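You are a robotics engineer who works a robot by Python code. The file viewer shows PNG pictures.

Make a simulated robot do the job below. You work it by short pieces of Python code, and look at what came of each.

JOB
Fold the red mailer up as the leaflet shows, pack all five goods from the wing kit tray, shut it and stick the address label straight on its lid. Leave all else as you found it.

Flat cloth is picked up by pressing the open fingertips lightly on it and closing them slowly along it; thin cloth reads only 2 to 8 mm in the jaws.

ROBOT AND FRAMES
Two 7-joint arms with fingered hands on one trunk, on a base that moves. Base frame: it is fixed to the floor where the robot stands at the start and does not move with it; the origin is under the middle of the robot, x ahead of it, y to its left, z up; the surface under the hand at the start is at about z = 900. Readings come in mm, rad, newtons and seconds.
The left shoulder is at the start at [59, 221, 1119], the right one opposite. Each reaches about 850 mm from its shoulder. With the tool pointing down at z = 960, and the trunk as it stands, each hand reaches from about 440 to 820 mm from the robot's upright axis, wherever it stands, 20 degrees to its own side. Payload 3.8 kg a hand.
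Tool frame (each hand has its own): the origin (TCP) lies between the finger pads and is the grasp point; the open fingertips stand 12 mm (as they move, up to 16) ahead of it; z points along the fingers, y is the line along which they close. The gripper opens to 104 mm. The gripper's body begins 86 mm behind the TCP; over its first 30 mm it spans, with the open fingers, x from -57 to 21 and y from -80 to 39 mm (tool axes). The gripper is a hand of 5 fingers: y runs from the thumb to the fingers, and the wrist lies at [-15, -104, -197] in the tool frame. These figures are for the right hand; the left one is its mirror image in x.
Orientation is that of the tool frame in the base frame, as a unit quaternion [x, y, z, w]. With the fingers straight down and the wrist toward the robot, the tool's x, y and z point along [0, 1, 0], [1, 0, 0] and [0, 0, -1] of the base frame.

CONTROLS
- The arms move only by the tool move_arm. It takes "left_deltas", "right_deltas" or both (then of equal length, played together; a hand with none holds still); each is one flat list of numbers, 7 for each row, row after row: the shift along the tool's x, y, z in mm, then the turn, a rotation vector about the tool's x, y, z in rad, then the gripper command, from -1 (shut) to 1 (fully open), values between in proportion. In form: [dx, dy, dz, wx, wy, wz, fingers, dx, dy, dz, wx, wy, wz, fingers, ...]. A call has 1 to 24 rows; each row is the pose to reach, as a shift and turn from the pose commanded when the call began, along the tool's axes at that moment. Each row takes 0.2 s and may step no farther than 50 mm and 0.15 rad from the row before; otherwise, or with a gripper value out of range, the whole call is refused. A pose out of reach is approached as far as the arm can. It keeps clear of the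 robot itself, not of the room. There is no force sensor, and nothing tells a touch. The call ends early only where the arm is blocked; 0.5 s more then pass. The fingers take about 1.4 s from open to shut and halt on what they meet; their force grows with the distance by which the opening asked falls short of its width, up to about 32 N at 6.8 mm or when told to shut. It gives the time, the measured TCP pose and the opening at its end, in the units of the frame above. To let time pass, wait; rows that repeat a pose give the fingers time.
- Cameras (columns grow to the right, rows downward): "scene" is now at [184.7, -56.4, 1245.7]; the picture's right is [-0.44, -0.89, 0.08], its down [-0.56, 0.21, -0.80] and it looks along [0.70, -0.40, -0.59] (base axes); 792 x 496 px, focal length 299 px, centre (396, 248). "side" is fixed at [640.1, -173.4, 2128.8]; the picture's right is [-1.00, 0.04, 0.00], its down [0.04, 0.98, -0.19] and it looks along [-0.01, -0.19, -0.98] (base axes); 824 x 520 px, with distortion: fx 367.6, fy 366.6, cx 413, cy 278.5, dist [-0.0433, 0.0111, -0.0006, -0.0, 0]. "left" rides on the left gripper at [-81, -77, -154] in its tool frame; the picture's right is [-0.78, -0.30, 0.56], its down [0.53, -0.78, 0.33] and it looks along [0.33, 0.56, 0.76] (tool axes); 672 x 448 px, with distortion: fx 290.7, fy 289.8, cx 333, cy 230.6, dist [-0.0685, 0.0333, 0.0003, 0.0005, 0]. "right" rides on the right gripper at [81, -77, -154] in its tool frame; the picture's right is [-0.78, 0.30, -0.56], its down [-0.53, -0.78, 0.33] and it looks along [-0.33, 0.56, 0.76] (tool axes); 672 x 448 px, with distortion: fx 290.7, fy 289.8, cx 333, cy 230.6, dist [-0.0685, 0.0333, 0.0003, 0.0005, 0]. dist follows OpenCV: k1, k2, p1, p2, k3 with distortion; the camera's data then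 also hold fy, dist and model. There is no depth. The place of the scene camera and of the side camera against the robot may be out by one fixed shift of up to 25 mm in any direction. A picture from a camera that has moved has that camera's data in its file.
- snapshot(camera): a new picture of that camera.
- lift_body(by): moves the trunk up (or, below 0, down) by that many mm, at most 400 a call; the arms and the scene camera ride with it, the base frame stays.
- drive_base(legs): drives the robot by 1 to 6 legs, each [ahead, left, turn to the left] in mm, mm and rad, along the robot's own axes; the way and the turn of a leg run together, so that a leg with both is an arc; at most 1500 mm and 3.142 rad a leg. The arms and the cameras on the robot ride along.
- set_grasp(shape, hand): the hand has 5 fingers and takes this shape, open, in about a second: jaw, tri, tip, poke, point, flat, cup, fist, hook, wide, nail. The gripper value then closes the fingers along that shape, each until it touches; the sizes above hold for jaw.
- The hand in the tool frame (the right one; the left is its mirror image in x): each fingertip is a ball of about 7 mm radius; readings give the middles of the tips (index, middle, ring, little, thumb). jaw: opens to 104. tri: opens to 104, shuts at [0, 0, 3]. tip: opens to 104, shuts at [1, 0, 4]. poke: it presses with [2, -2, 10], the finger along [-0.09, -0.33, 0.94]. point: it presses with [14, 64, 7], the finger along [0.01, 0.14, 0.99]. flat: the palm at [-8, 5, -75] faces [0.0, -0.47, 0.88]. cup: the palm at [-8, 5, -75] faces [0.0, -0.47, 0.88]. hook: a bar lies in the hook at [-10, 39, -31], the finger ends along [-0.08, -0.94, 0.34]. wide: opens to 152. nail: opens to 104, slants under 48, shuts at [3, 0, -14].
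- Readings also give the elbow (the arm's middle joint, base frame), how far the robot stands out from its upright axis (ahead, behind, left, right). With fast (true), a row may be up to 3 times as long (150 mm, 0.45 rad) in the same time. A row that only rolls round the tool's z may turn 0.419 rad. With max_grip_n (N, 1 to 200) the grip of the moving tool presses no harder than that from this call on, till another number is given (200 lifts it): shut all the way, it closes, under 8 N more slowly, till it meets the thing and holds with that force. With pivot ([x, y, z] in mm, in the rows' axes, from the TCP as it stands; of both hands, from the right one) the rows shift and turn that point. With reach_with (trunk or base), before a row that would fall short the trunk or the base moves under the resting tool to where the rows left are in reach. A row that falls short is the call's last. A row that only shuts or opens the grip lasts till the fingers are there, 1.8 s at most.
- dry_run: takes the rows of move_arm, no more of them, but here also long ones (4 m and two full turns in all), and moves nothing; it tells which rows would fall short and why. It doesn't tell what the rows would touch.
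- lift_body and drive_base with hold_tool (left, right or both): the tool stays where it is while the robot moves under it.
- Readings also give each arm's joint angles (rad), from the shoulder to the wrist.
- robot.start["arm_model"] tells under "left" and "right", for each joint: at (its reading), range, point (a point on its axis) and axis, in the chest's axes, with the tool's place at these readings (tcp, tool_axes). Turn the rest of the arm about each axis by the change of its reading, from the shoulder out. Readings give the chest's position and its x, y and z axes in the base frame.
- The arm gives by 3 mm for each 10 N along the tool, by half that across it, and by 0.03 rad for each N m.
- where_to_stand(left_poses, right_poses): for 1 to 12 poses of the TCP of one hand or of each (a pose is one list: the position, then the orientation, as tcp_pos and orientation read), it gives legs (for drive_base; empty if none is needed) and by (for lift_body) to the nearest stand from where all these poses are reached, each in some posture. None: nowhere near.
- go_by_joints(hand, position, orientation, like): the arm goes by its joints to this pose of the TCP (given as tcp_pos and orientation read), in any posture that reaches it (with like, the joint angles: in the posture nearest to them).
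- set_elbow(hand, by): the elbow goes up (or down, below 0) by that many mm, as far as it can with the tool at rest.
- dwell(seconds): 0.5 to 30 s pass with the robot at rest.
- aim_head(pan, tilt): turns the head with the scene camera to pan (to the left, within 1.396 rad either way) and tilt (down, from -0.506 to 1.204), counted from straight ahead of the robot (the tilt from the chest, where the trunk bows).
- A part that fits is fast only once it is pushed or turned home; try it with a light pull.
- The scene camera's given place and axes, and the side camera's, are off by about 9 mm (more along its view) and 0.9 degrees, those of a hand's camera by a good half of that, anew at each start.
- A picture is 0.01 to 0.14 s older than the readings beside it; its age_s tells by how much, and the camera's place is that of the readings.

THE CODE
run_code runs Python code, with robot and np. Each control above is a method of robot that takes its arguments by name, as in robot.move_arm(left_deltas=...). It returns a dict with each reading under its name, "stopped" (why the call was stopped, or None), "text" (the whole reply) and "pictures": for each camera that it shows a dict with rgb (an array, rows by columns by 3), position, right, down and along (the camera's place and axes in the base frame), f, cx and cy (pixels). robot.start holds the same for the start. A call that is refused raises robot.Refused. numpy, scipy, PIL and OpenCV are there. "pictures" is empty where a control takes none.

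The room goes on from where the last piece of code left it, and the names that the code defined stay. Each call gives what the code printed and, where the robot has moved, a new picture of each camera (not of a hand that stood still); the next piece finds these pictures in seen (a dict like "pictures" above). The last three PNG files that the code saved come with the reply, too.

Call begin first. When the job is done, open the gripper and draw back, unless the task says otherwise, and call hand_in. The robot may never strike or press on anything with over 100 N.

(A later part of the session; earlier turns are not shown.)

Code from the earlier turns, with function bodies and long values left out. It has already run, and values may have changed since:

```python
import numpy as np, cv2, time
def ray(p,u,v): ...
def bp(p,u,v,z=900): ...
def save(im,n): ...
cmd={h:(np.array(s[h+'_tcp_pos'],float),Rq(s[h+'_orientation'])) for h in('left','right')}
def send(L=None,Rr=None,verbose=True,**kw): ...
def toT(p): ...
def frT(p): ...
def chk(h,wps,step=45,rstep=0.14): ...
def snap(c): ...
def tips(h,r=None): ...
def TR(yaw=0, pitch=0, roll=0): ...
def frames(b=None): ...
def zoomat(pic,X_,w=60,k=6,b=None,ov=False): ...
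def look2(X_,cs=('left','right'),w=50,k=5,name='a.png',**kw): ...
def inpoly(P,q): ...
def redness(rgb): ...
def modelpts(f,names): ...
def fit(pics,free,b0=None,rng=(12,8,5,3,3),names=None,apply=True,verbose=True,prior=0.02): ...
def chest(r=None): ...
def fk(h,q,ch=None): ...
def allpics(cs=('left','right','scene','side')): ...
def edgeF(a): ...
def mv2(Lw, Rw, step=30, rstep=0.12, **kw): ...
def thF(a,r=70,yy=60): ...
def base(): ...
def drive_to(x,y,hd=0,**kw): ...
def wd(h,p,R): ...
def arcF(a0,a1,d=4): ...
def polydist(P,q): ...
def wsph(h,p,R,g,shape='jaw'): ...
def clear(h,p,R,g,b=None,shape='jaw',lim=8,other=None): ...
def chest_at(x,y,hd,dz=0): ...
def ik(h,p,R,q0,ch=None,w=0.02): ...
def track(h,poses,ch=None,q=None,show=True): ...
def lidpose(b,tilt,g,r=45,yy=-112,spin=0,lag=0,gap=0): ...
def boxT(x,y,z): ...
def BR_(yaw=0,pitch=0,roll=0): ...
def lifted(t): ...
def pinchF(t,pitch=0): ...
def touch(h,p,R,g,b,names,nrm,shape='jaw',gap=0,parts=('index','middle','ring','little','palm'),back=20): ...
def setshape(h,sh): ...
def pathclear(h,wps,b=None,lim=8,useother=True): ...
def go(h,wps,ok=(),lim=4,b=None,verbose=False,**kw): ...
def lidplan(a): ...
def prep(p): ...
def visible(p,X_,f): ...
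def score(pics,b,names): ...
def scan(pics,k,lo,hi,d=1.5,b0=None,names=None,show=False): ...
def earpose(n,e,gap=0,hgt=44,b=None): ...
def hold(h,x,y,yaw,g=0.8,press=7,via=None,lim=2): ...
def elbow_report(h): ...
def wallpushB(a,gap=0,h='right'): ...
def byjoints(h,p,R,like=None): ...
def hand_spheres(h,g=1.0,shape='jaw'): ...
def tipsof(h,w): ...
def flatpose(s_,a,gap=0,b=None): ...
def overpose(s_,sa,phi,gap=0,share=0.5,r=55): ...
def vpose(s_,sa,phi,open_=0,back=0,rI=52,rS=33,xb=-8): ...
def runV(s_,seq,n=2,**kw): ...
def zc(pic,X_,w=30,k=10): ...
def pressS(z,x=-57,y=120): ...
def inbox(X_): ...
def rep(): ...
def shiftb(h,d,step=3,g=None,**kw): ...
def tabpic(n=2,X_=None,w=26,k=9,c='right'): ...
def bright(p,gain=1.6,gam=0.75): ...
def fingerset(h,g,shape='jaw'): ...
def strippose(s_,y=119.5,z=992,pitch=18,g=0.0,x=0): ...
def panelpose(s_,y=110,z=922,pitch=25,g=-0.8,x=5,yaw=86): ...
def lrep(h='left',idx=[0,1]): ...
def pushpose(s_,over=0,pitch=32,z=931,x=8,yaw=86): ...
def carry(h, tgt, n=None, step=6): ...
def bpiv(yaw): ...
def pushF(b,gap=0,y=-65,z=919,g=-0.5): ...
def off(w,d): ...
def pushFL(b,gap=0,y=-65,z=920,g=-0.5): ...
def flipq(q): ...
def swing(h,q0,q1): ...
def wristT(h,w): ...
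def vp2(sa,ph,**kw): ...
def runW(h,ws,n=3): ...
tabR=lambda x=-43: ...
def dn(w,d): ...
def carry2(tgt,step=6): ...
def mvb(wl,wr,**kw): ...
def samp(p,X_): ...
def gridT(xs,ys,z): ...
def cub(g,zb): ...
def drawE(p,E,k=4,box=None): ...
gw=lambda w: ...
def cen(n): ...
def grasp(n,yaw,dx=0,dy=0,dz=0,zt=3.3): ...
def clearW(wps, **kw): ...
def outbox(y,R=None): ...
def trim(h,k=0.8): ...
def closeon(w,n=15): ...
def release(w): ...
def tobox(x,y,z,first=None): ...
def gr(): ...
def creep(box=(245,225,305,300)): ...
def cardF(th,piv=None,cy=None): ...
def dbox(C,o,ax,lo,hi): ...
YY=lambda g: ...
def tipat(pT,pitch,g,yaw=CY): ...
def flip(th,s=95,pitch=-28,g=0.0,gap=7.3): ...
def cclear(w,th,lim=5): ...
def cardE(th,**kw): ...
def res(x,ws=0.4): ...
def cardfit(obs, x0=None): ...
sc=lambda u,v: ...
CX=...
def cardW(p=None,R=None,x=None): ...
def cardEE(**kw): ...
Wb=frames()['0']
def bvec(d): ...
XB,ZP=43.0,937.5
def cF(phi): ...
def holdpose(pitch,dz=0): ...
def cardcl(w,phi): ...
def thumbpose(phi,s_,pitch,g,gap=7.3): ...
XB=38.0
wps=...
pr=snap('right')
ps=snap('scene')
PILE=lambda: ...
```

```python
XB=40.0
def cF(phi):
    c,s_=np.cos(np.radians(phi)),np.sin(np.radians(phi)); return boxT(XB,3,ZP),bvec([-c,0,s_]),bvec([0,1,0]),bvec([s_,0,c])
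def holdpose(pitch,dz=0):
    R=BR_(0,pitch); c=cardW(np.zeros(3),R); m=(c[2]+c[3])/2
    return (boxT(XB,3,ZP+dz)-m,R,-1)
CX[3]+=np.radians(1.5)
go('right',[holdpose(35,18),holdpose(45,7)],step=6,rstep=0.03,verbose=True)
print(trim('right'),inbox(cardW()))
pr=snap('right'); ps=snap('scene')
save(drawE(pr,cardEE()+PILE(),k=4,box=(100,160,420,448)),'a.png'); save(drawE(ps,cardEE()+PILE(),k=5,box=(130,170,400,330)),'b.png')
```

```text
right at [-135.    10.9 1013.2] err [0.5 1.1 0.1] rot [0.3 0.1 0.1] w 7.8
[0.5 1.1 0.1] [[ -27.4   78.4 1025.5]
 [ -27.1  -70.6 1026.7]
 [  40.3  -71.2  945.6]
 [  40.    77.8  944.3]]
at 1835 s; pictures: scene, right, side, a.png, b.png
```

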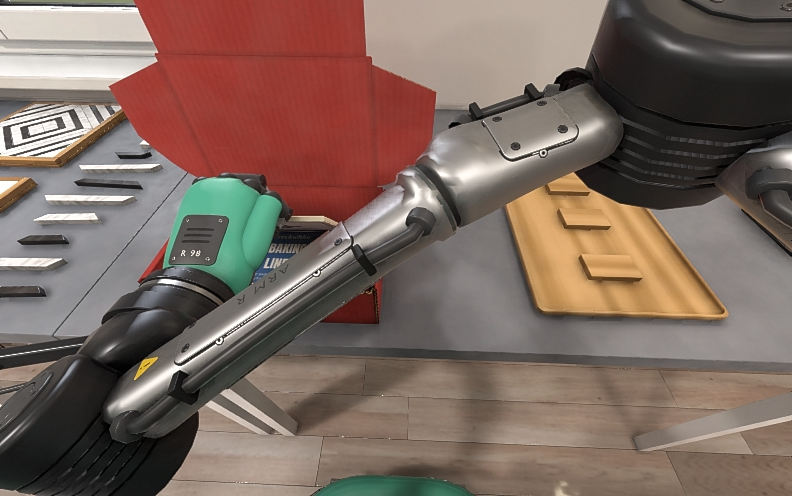

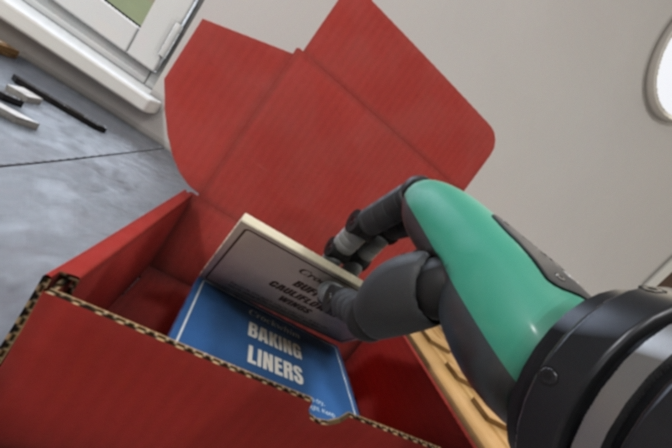

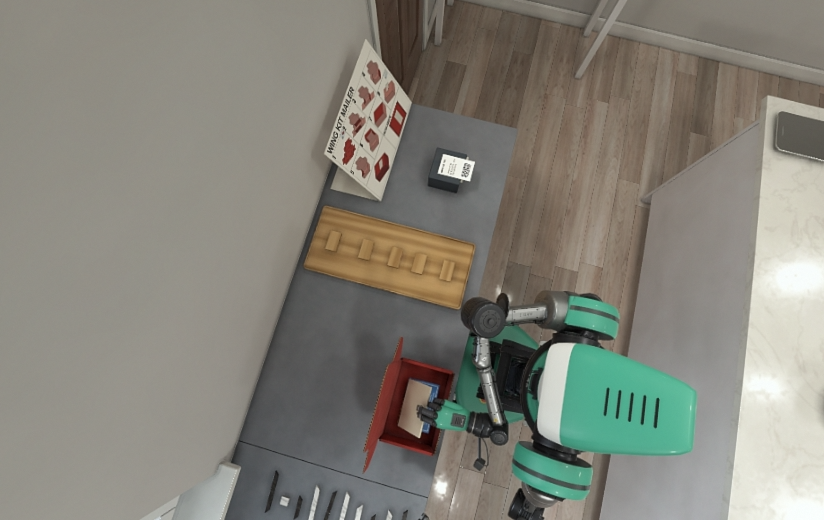

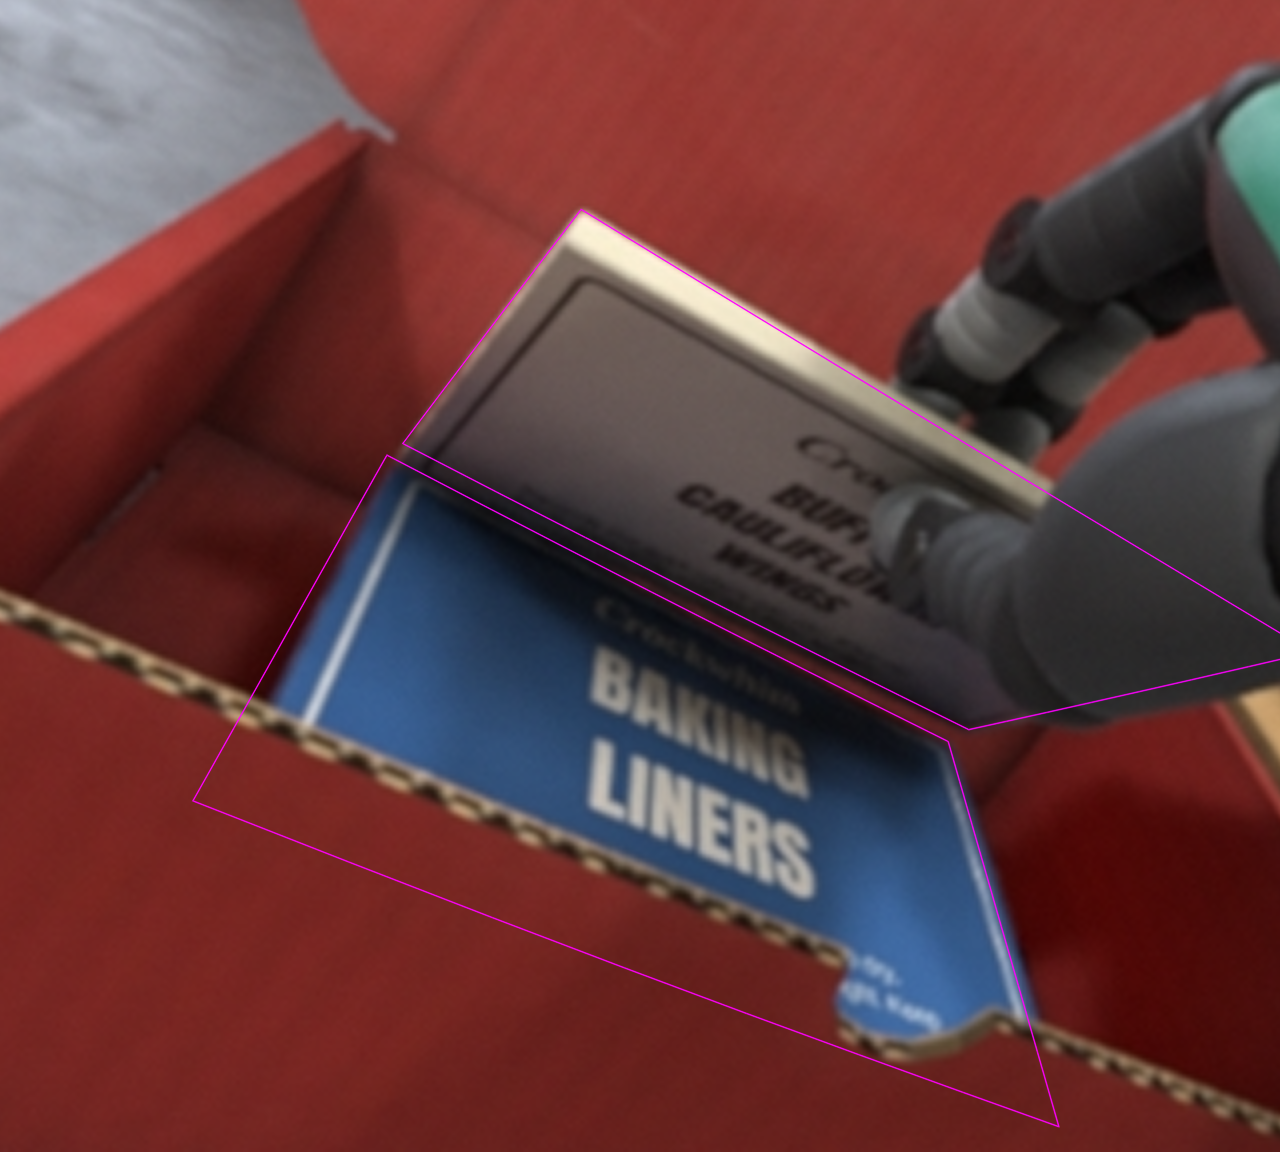

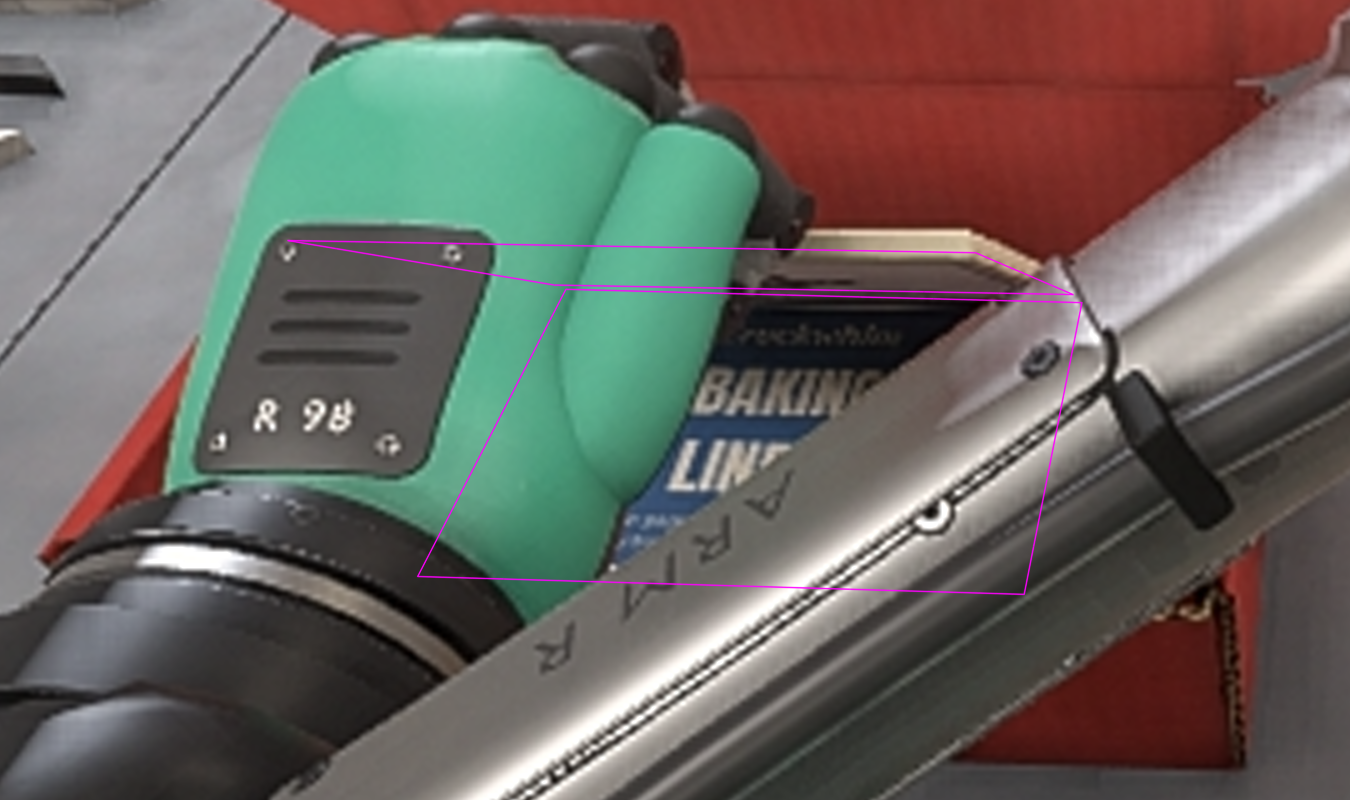

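```python
shiftb('right',(0,0,-4.5),step=1.5)
XB=37.5
o,u,v,n=cF(49.5); print(((tips('right')-o)@np.c_[u,v,n]).round(1)[[0,1,4]])
def thumbpose(phi,s_,pitch,g):
    o,u,v,n=cF(phi); R=BR_(0,pitch); p=o+u*s_-n*25+v*4.5-R@np.array([0,-YY(g),3])
    for it in range(40):
        C,r,nm=wsph('right',p,R,g,'tri'); m=np.array([k.startswith('thumb') for k in nm]); d=(dbox(C[m],o,[u,v,n],[0,-75,0],[105.5,75,4.8])-r[m]+0.8).min()
        if abs(d)<0.05: break
        p=p+n*d
    return (p,R,g)
SEQ=((49.5,87,45,-0.75),(49,88,45,-0.5),(47,90,43,-0.3),(43,93,38,-0.1),(37,96,32,0.1),(30,99,26,0.2),(23,103,18,0.3),(17,106,10,0.4))
for a in SEQ:
    w=thumbpose(*a); print(a,inbox(w[0]),inbox(w[0]+w[1]@np.array([0,-YY(a[3]),3])),cardcl(w,a[0]),clear('right',*w,shape='tri',lim=12))
print(inbox(cmd['right'][0]))
```

```text
[[88.8 11.8 13.4]
 [89.1 -4.5 14.3]
 [89.   3.7 -2. ]]
(49.5, 87, 45, -0.75) [ -16.3    7.5 1011.3] [-23.7   7.5 999.6] {'thumb': ('thumb3', -0.8)} {}
(49, 88, 45, -0.5) [ -12.8    7.5 1016.2] [-24.9   7.5 999.8] {'thumb': ('thumb3', -0.8)} {}
(47, 90, 43, -0.3) [ -11.8    7.5 1018.7] [-28.4   7.5 999.1] {'thumb': ('thumb3', -0.8)} {}
(43, 93, 38, -0.1) [ -12.4    7.5 1017.6] [-34.8   7.5 996.4] {'thumb': ('thumb3', -0.8)} {}
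(37, 96, 32, 0.1) [ -14.1    7.5 1011.8] [-42.9   7.5 990.3] {'thumb': ('thumb3', -0.8)} {}
(30, 99, 26, 0.2) [ -18.5    7.5 1000.5] [-51.7   7.5 981. ] {'thumb': ('thumb3', -0.8)} {'F': ('thumb2', 11.3)}
(23, 103, 18, 0.3) [-21.8   7.5 987.2] [-59.9   7.5 971.7] {'thumb': ('thumb3', -0.8)} {'F': ('thumb2', 3.4)}
(17, 106, 10, 0.4) [-23.5   7.5 972.5] [-65.9   7.5 961.9] {'thumb': ('thumb3', -0.8)} {'F': ('thumb2', -0.7)}
[ -18.5    8.2 1008.6]
at 1836 s; pictures: scene, right, side
```

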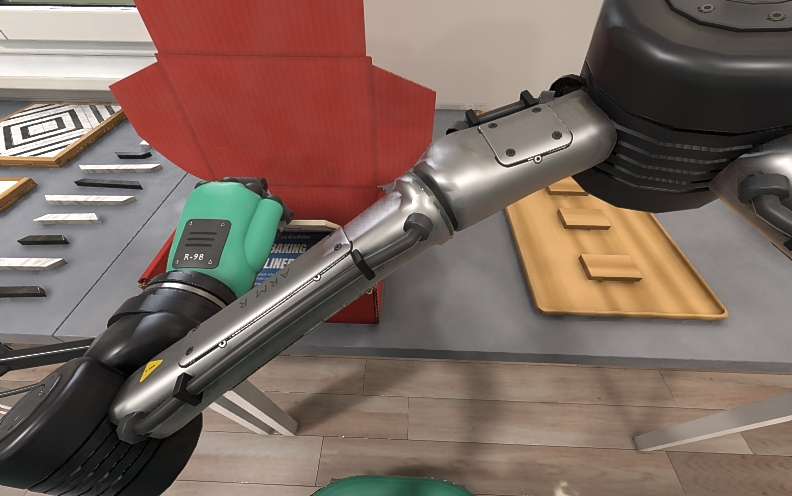

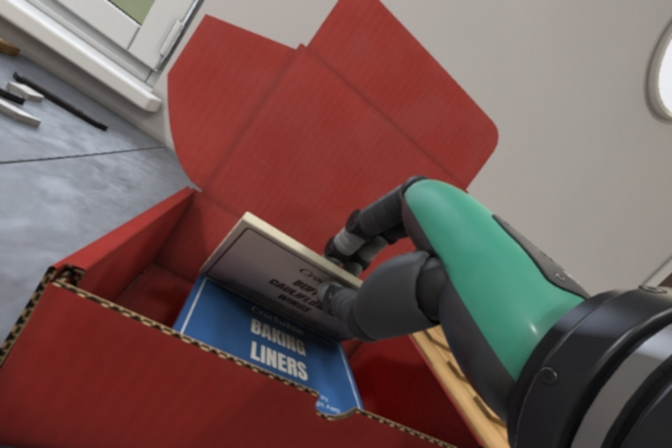

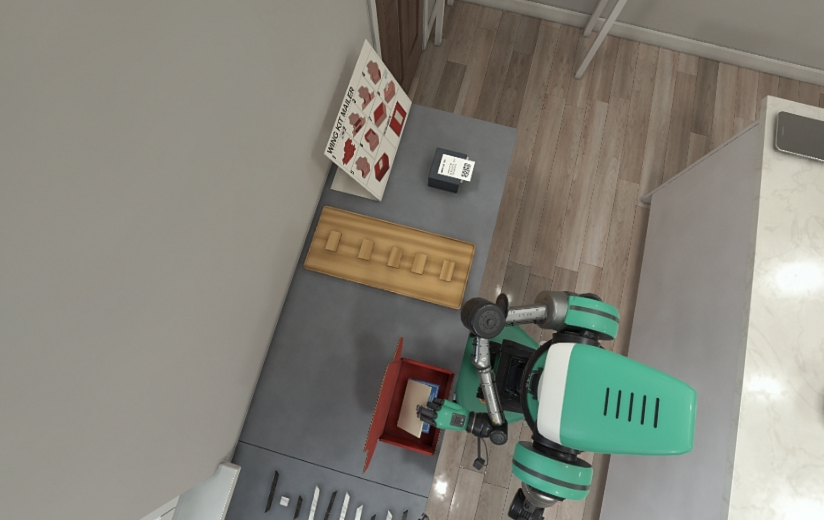

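```python
pr=snap('right')
im=cv2.resize(bright(pr)['rgb'][240:370,160:380] if isinstance(bright(pr),dict) else bright(pr)[240:370,160:380],None,fx=6,fy=6,interpolation=cv2.INTER_CUBIC); save(im,'a.png')
for nm_,uv in (('L',(201.5,274)),('R',(338,342))):
    print(nm_,inbox(bp(pr,*uv,z=937.5)))
```

```text
L [ 42.4  76.  937.5]
R [ 45.5 -70.2 937.5]
at 1836 s; pictures: a.png
```

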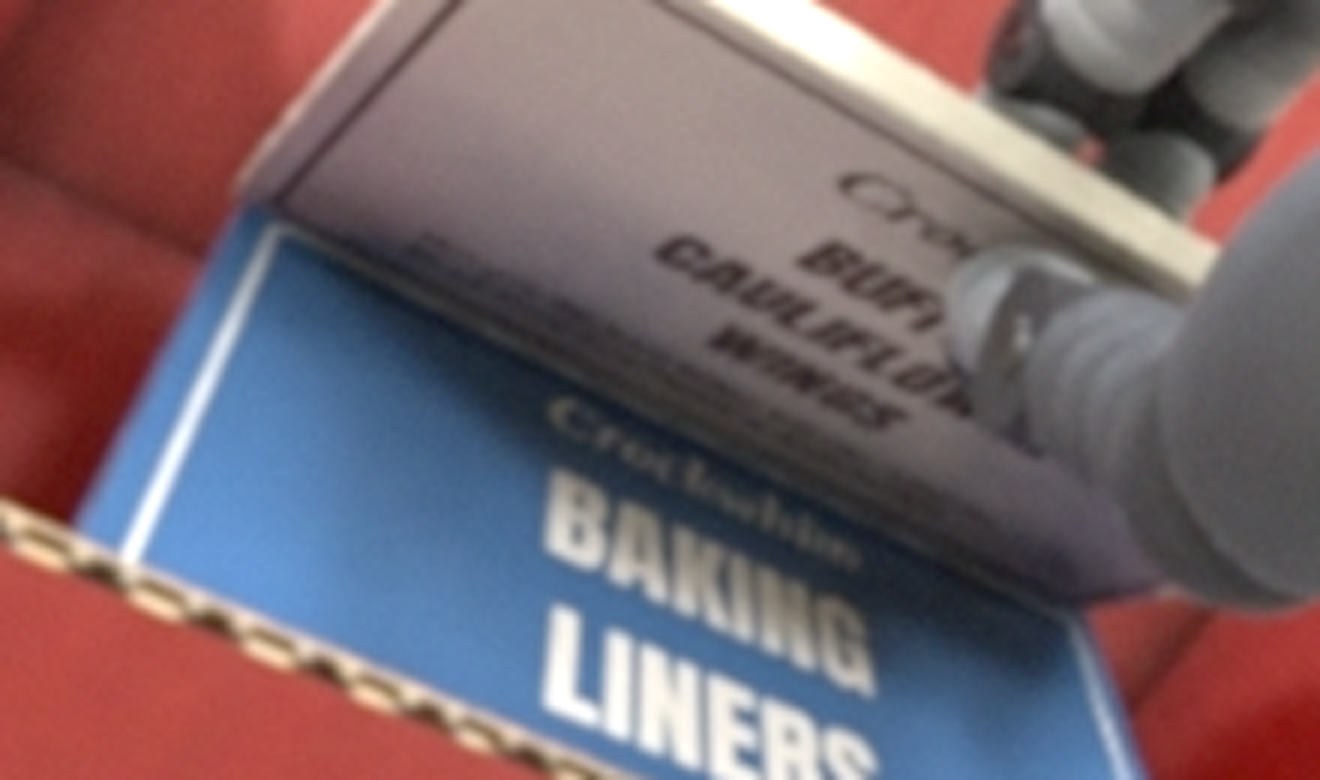

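```python
shiftb('right',(-2,0,2),step=2); shiftb('right',(-2.5,0,0),step=2); shiftb('right',(0,0,-3),step=1.5)
XB=38.0
o,u,v,n=cF(49.5); print(((tips('right')-o)@np.c_[u,v,n]).round(1)[[0,1,4]],inbox(cmd['right'][0]))
w0=thumbpose(49.5,88,45,-0.75)
send(None,[(cmd['right'][0],cmd['right'][1],-0.8)]*2,verbose=False)
ws=[thumbpose(*a) for a in ((49.5,88.5,45,-0.7),(49,89,45,-0.5),(47,90,43,-0.3),(43,93,38,-0.1),(37,96,32,0.1))]
go('right',ws,step=2.5,rstep=0.03,verbose=True)
pr=snap('right'); ps=snap('scene')
def cE(phi):
    o,u,v,n=cF(phi); c=toT(np.array([o+u*a+v*b for a,b in((0,-74.5),(105.5,-74.5),(105.5,74.5),(0,74.5))])); return [(c[i],c[(i+1)%4]) for i in range(4)]
save(drawE(pr,cE(37)+PILE(),k=4,box=(100,160,420,448)),'a.png')
```

```text
[[90.5 12.2  9.5]
 [90.7 -5.1  8.5]
 [90.7  4.1 -5.8]] [ -23.     8.2 1007.6]
right at [-131.2    6.9 1011.6] err [-0.5 -2.2 -0.2] rot [-0.1  0.1 -0.1] w 56.1
at 1842 s; pictures: scene, right, side, a.png
```

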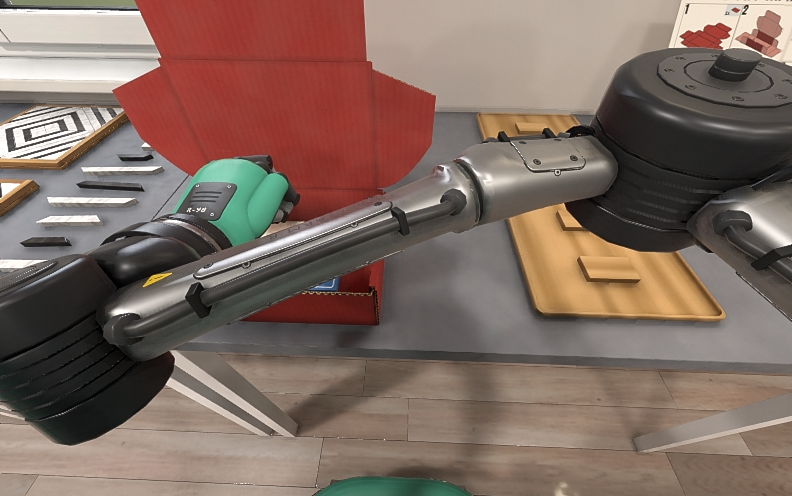

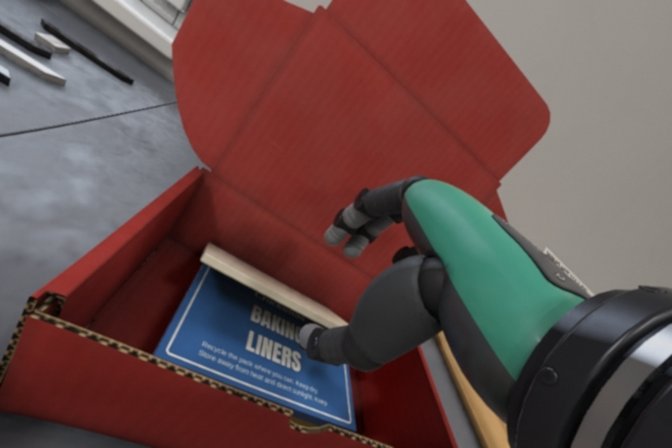

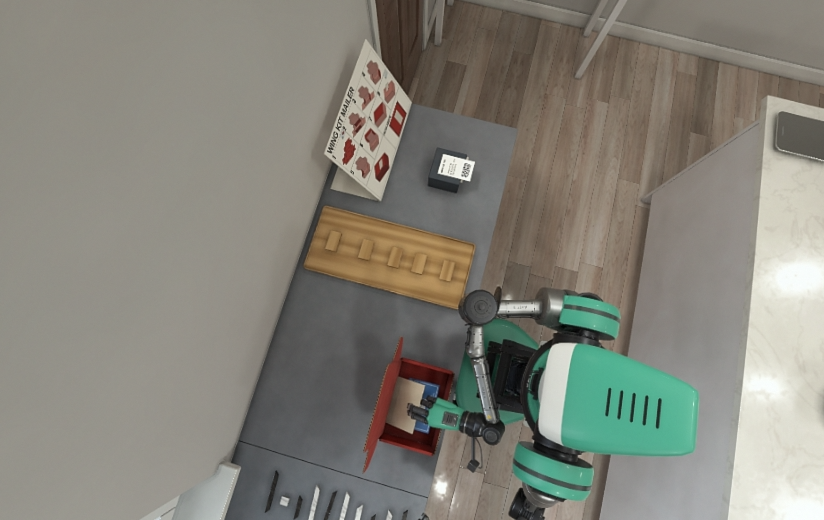

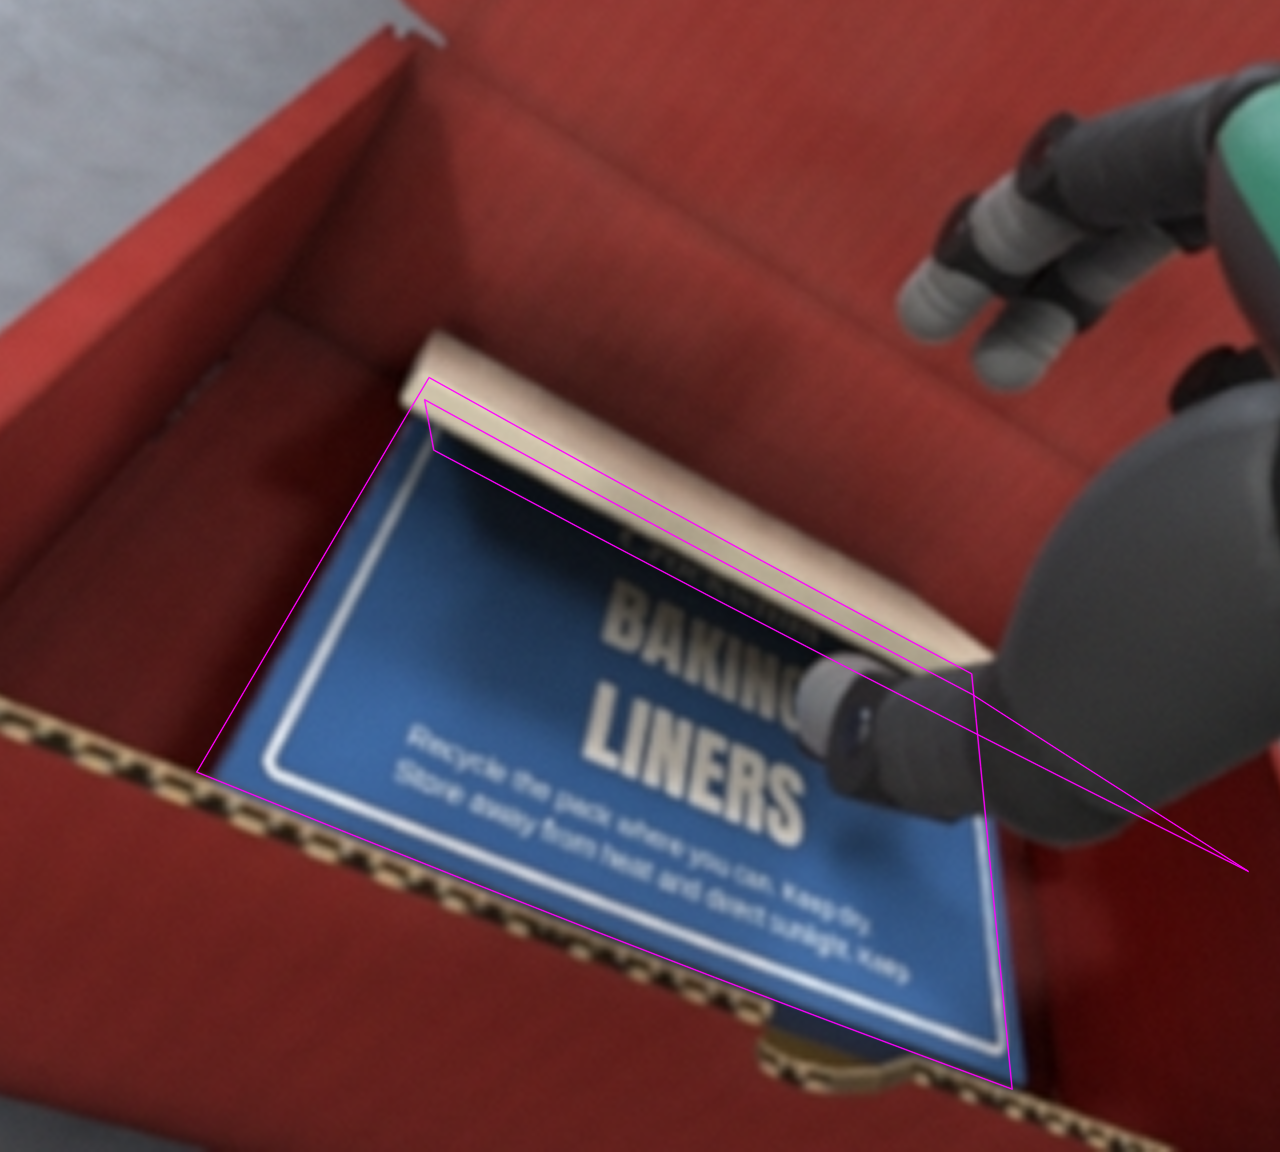

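```python
psd=snap('side')
save(zoomat(psd,boxT(0,0,950),60,8),'b.png')
for nm_,uv in (('near-left low',(200.5,259.5)),('far-left top',(210,242.5)),('far-right',(100+915/4,160+598/4))):
    o_,r_=ray(pr,*uv); print(nm_,[inbox(o_+r_*(z-o_[2])/r_[2]).tolist() for z in (910,920,930,940,950,960,970,980)])
print(inbox(pr['position']))
```

```text
near-left low [[67.5, 79.8, 910.0], [55.6, 80.3, 920.0], [43.7, 80.7, 930.0], [31.8, 81.1, 940.0], [20.0, 81.5, 950.0], [8.1, 82.0, 960.0], [-3.8, 82.4, 970.0], [-15.7, 82.8, 980.0]]
far-left top [[98.1, 80.6, 910.0], [84.7, 81.0, 920.0], [71.2, 81.4, 930.0], [57.8, 81.7, 940.0], [44.3, 82.1, 950.0], [30.9, 82.5, 960.0], [17.4, 82.9, 970.0], [3.9, 83.3, 980.0]]
far-right [[98.1, -78.3, 910.0], [84.6, -69.7, 920.0], [71.2, -61.2, 930.0], [57.7, -52.7, 940.0], [44.3, -44.2, 950.0], [30.8, -35.6, 960.0], [17.4, -27.1, 970.0], [3.9, -18.6, 980.0]]
[-164.5   88.1 1105.2]
at 1842 s; pictures: b.png
```

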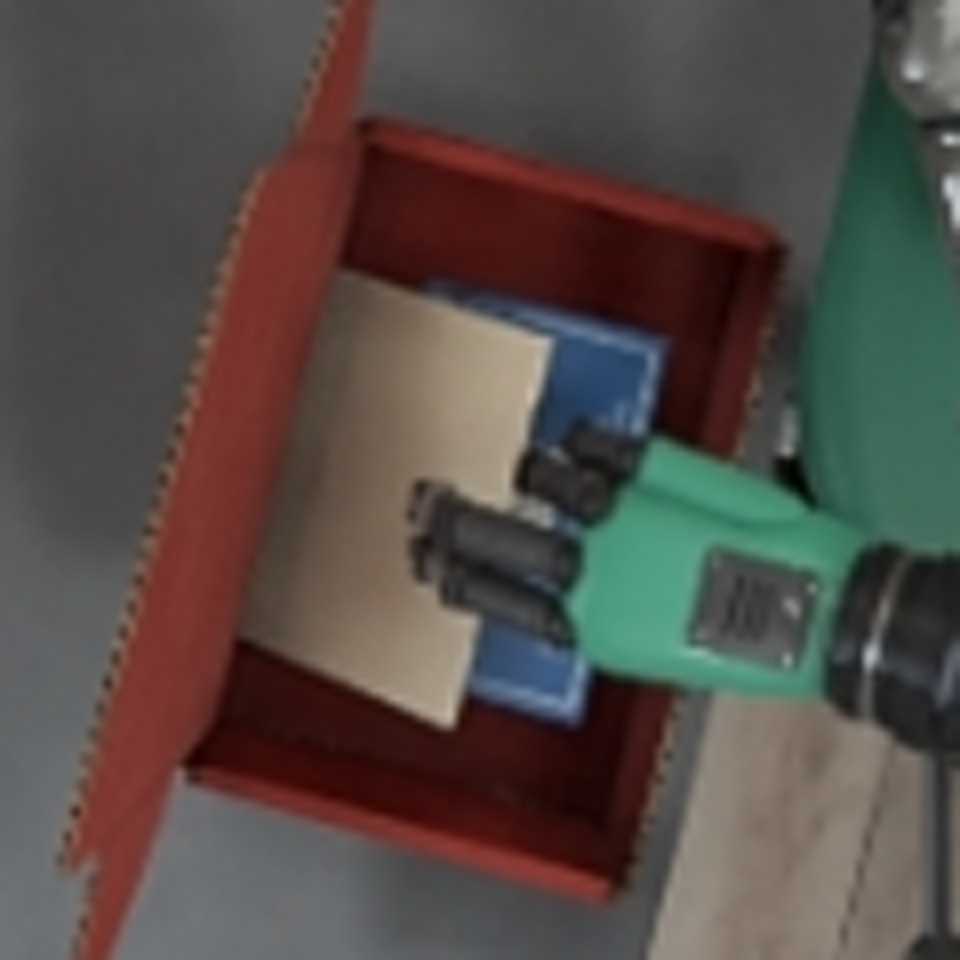

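```python
def lev(phi,s_,gap=0,pitch=5):
    c,sn_=np.cos(np.radians(phi)),np.sin(np.radians(phi)); d=(80-4.8*sn_-47)/c
    x=47-(s_-d)*c+(4.8+7.5+gap)*sn_; z=937.5+(s_-d)*sn_+(4.8+7.5+gap)*c
    R=BR_(0,pitch); return (boxT(x,6,z)-R@np.array([0,-8,3.]),R,-1)
for a in ((32,66,10),(32,68,0),(27,78,0),(22,87,0),(16,94,0),(8,97,0),(0,97,0)):
    w=lev(*a); print(a,inbox(w[0]),clear('right',*w,shape='tri',lim=12))
go('right',[(cmd['right'][0]+[0,0,22],cmd['right'][1],0.1),(boxT(-5,6,1020),BR_(0,15),-0.6),(boxT(20,6,1000),BR_(0,5),-1),lev(32,66,10)],step=8,rstep=0.06)
trim('right')
go('right',[lev(32,68,0),lev(27,78),lev(22,87)],step=2,verbose=True)
pr=snap('right')
save(drawE(pr,PILE(),k=3,box=(60,120,460,448)),'a.png'); save(zoomat(snap('side'),boxT(0,0,950),60,8),'b.png')
```

```text
(32, 66, 10) [ 41.   6. 976.] {'B': ('middle1', 10.0), 'L': ('middle0', 1.4)}
(32, 68, 0) [ 34.    6.  968.6] {'L': ('middle0', 7.5)}
(27, 78, 0) [ 21.6   6.  971.9] {}
(22, 87, 0) [  9.9   6.  972.6] {}
(16, 94, 0) [ -0.6   6.  969.8] {}
(8, 97, 0) [ -7.3   6.  962.3] {}
(0, 97, 0) [ -9.3   6.  953.5] {}
TOO CLOSE {'L': ('middle0', 1.4)}
Traceback (most recent call last):
  File "code188", line 7, in <module>
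    go('right',[(cmd['right'][0]+[0,0,22],cmd['right'][1],0.1),(boxT(-5,6,1020),BR_(0,15),-0.6),(boxT(20,6,1000),BR_(0,5),-1),lev(32,66,10)],step=8,rstep=0.06)
    ~~^^^^^^^^^^^^^^^^^^^^^^^^^^^^^^^^^^^^^^^^^^^^^^^^^^^^^^^^^^^^^^^^^^^^^^^^^^^^^^^^^^^^^^^^^^^^^^^^^^^^^^^^^^^^^^^^^^^^^^^^^^^^^^^^^^^^^^^^^^^^^^^^^^^^^^^^^
  File "code44", line 15, in go
    if bad: print('TOO CLOSE',bad); raise RuntimeError('clearance')
                                    ^^^^^^^^^^^^^^^^^^^^^^^^^^^^^^^
RuntimeError: clearance
at 1842 s; pictures: none, as the robot has not moved
```

```python
LV=lambda *a: lev(*a,pitch=16)
go('right',[(cmd['right'][0]+[0,0,22],cmd['right'][1],0.1),(boxT(-10,6,1020),BR_(0,20),-0.6),(boxT(15,6,1000),BR_(0,16),-1),LV(32,68,9)],step=8,rstep=0.06)
trim('right')
go('right',[LV(32,69,0),LV(27,78,0),LV(22,87,0)],step=2,verbose=True)
pr=snap('right')
save(drawE(pr,PILE(),k=3,box=(60,120,460,448)),'a.png'); save(zoomat(snap('side'),boxT(0,0,950),60,8),'b.png')
```

```text
right at [-106.2    6.3  974.3] err [ 1.8 -1.3  0.3] rot [ 0.   0.1 -0.2] w 0.2
at 1851 s; pictures: scene, right, side, a.png, b.png
```

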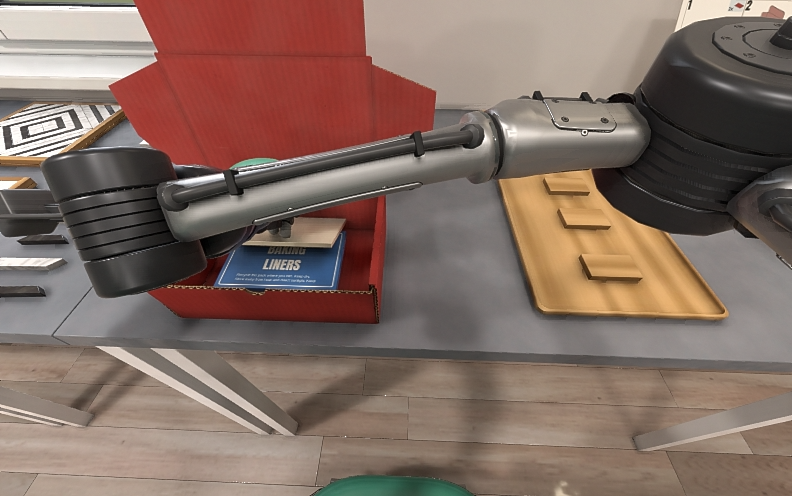

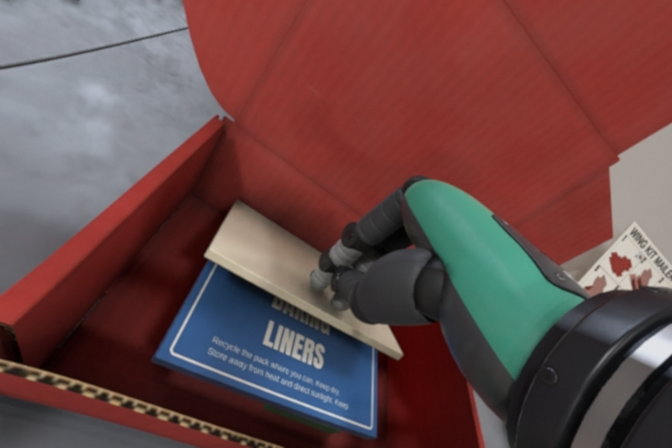

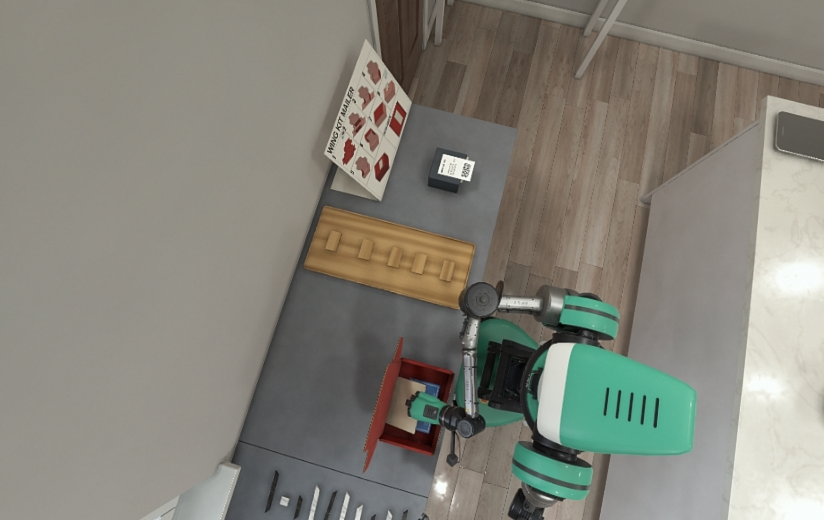

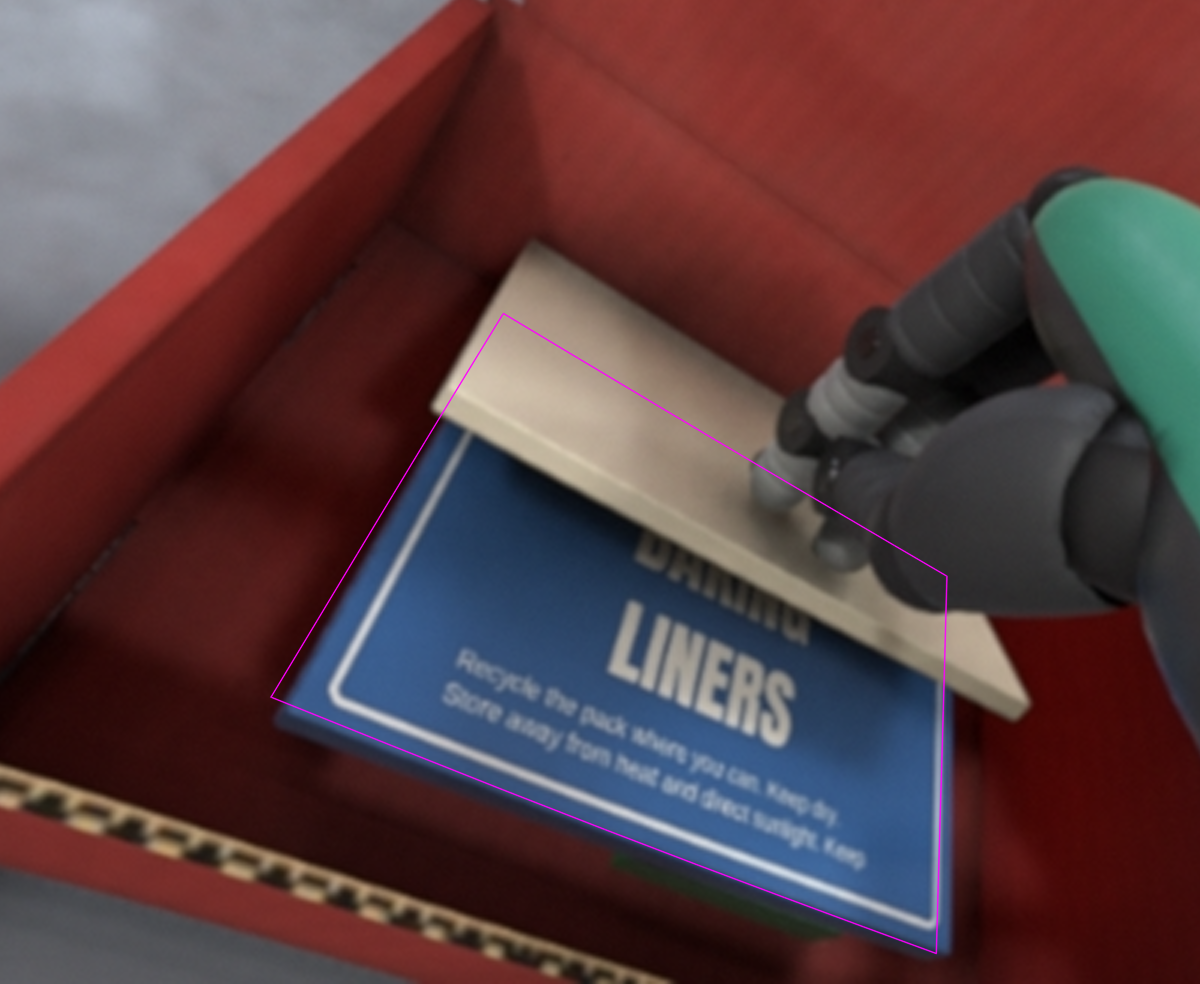

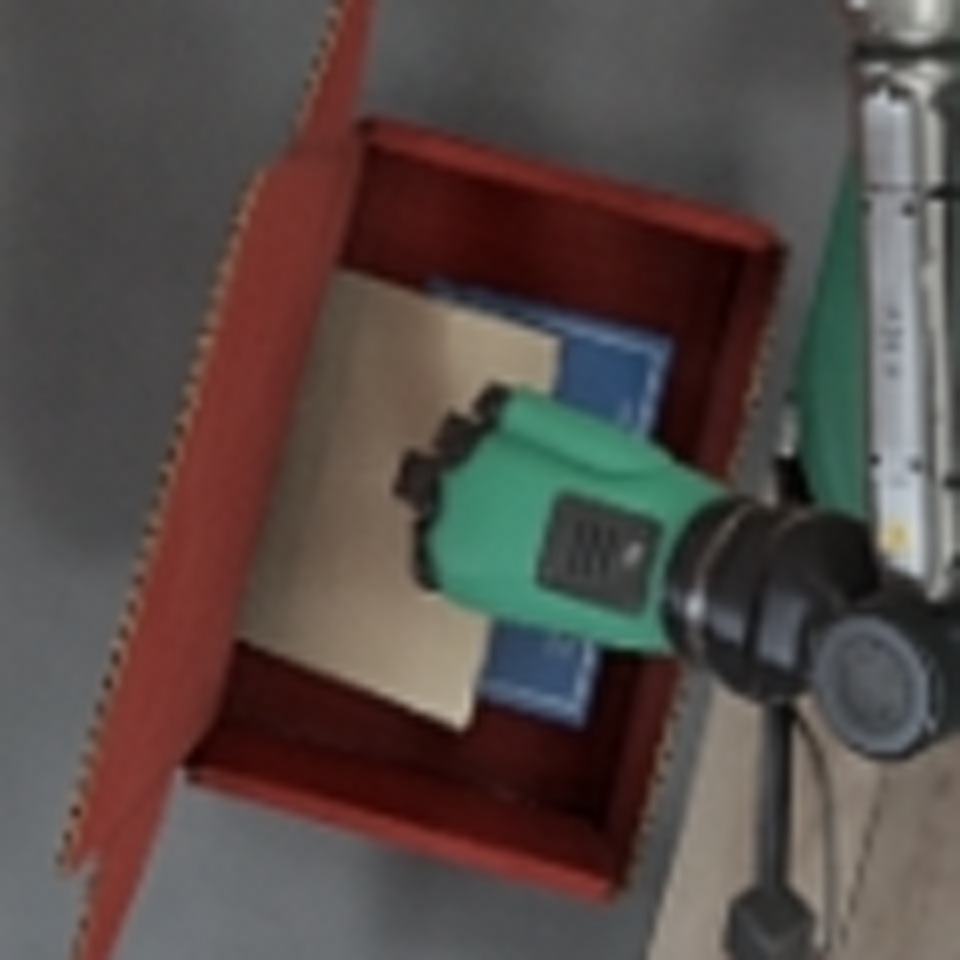

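```python
go('right',[LV(16,93,0),LV(10,96,0)],step=2,verbose=True)
pr=snap('right'); a1=drawE(pr,PILE(),k=2,box=(60,120,460,448))
go('right',[LV(2,98,0)],step=2,verbose=True)
shiftb('right',(0,0,25),step=6)
pr=snap('right')
save(np.hstack([a1,drawE(pr,PILE(),k=2,box=(60,120,460,448))]),'a.png'); save(zoomat(snap('side'),boxT(0,0,950),60,8),'b.png')
```

```text
right at [-123.6    7.2  967.7] err [-0.2 -0.5  2. ] rot [ 0.   0.1 -0.2] w 0.2
right at [-126.9    7.7  958.4] err [0.9 0.1 1.2] rot [ 0.   0.1 -0.2] w 0.2
at 1857 s; pictures: scene, right, side, a.png, b.png
```

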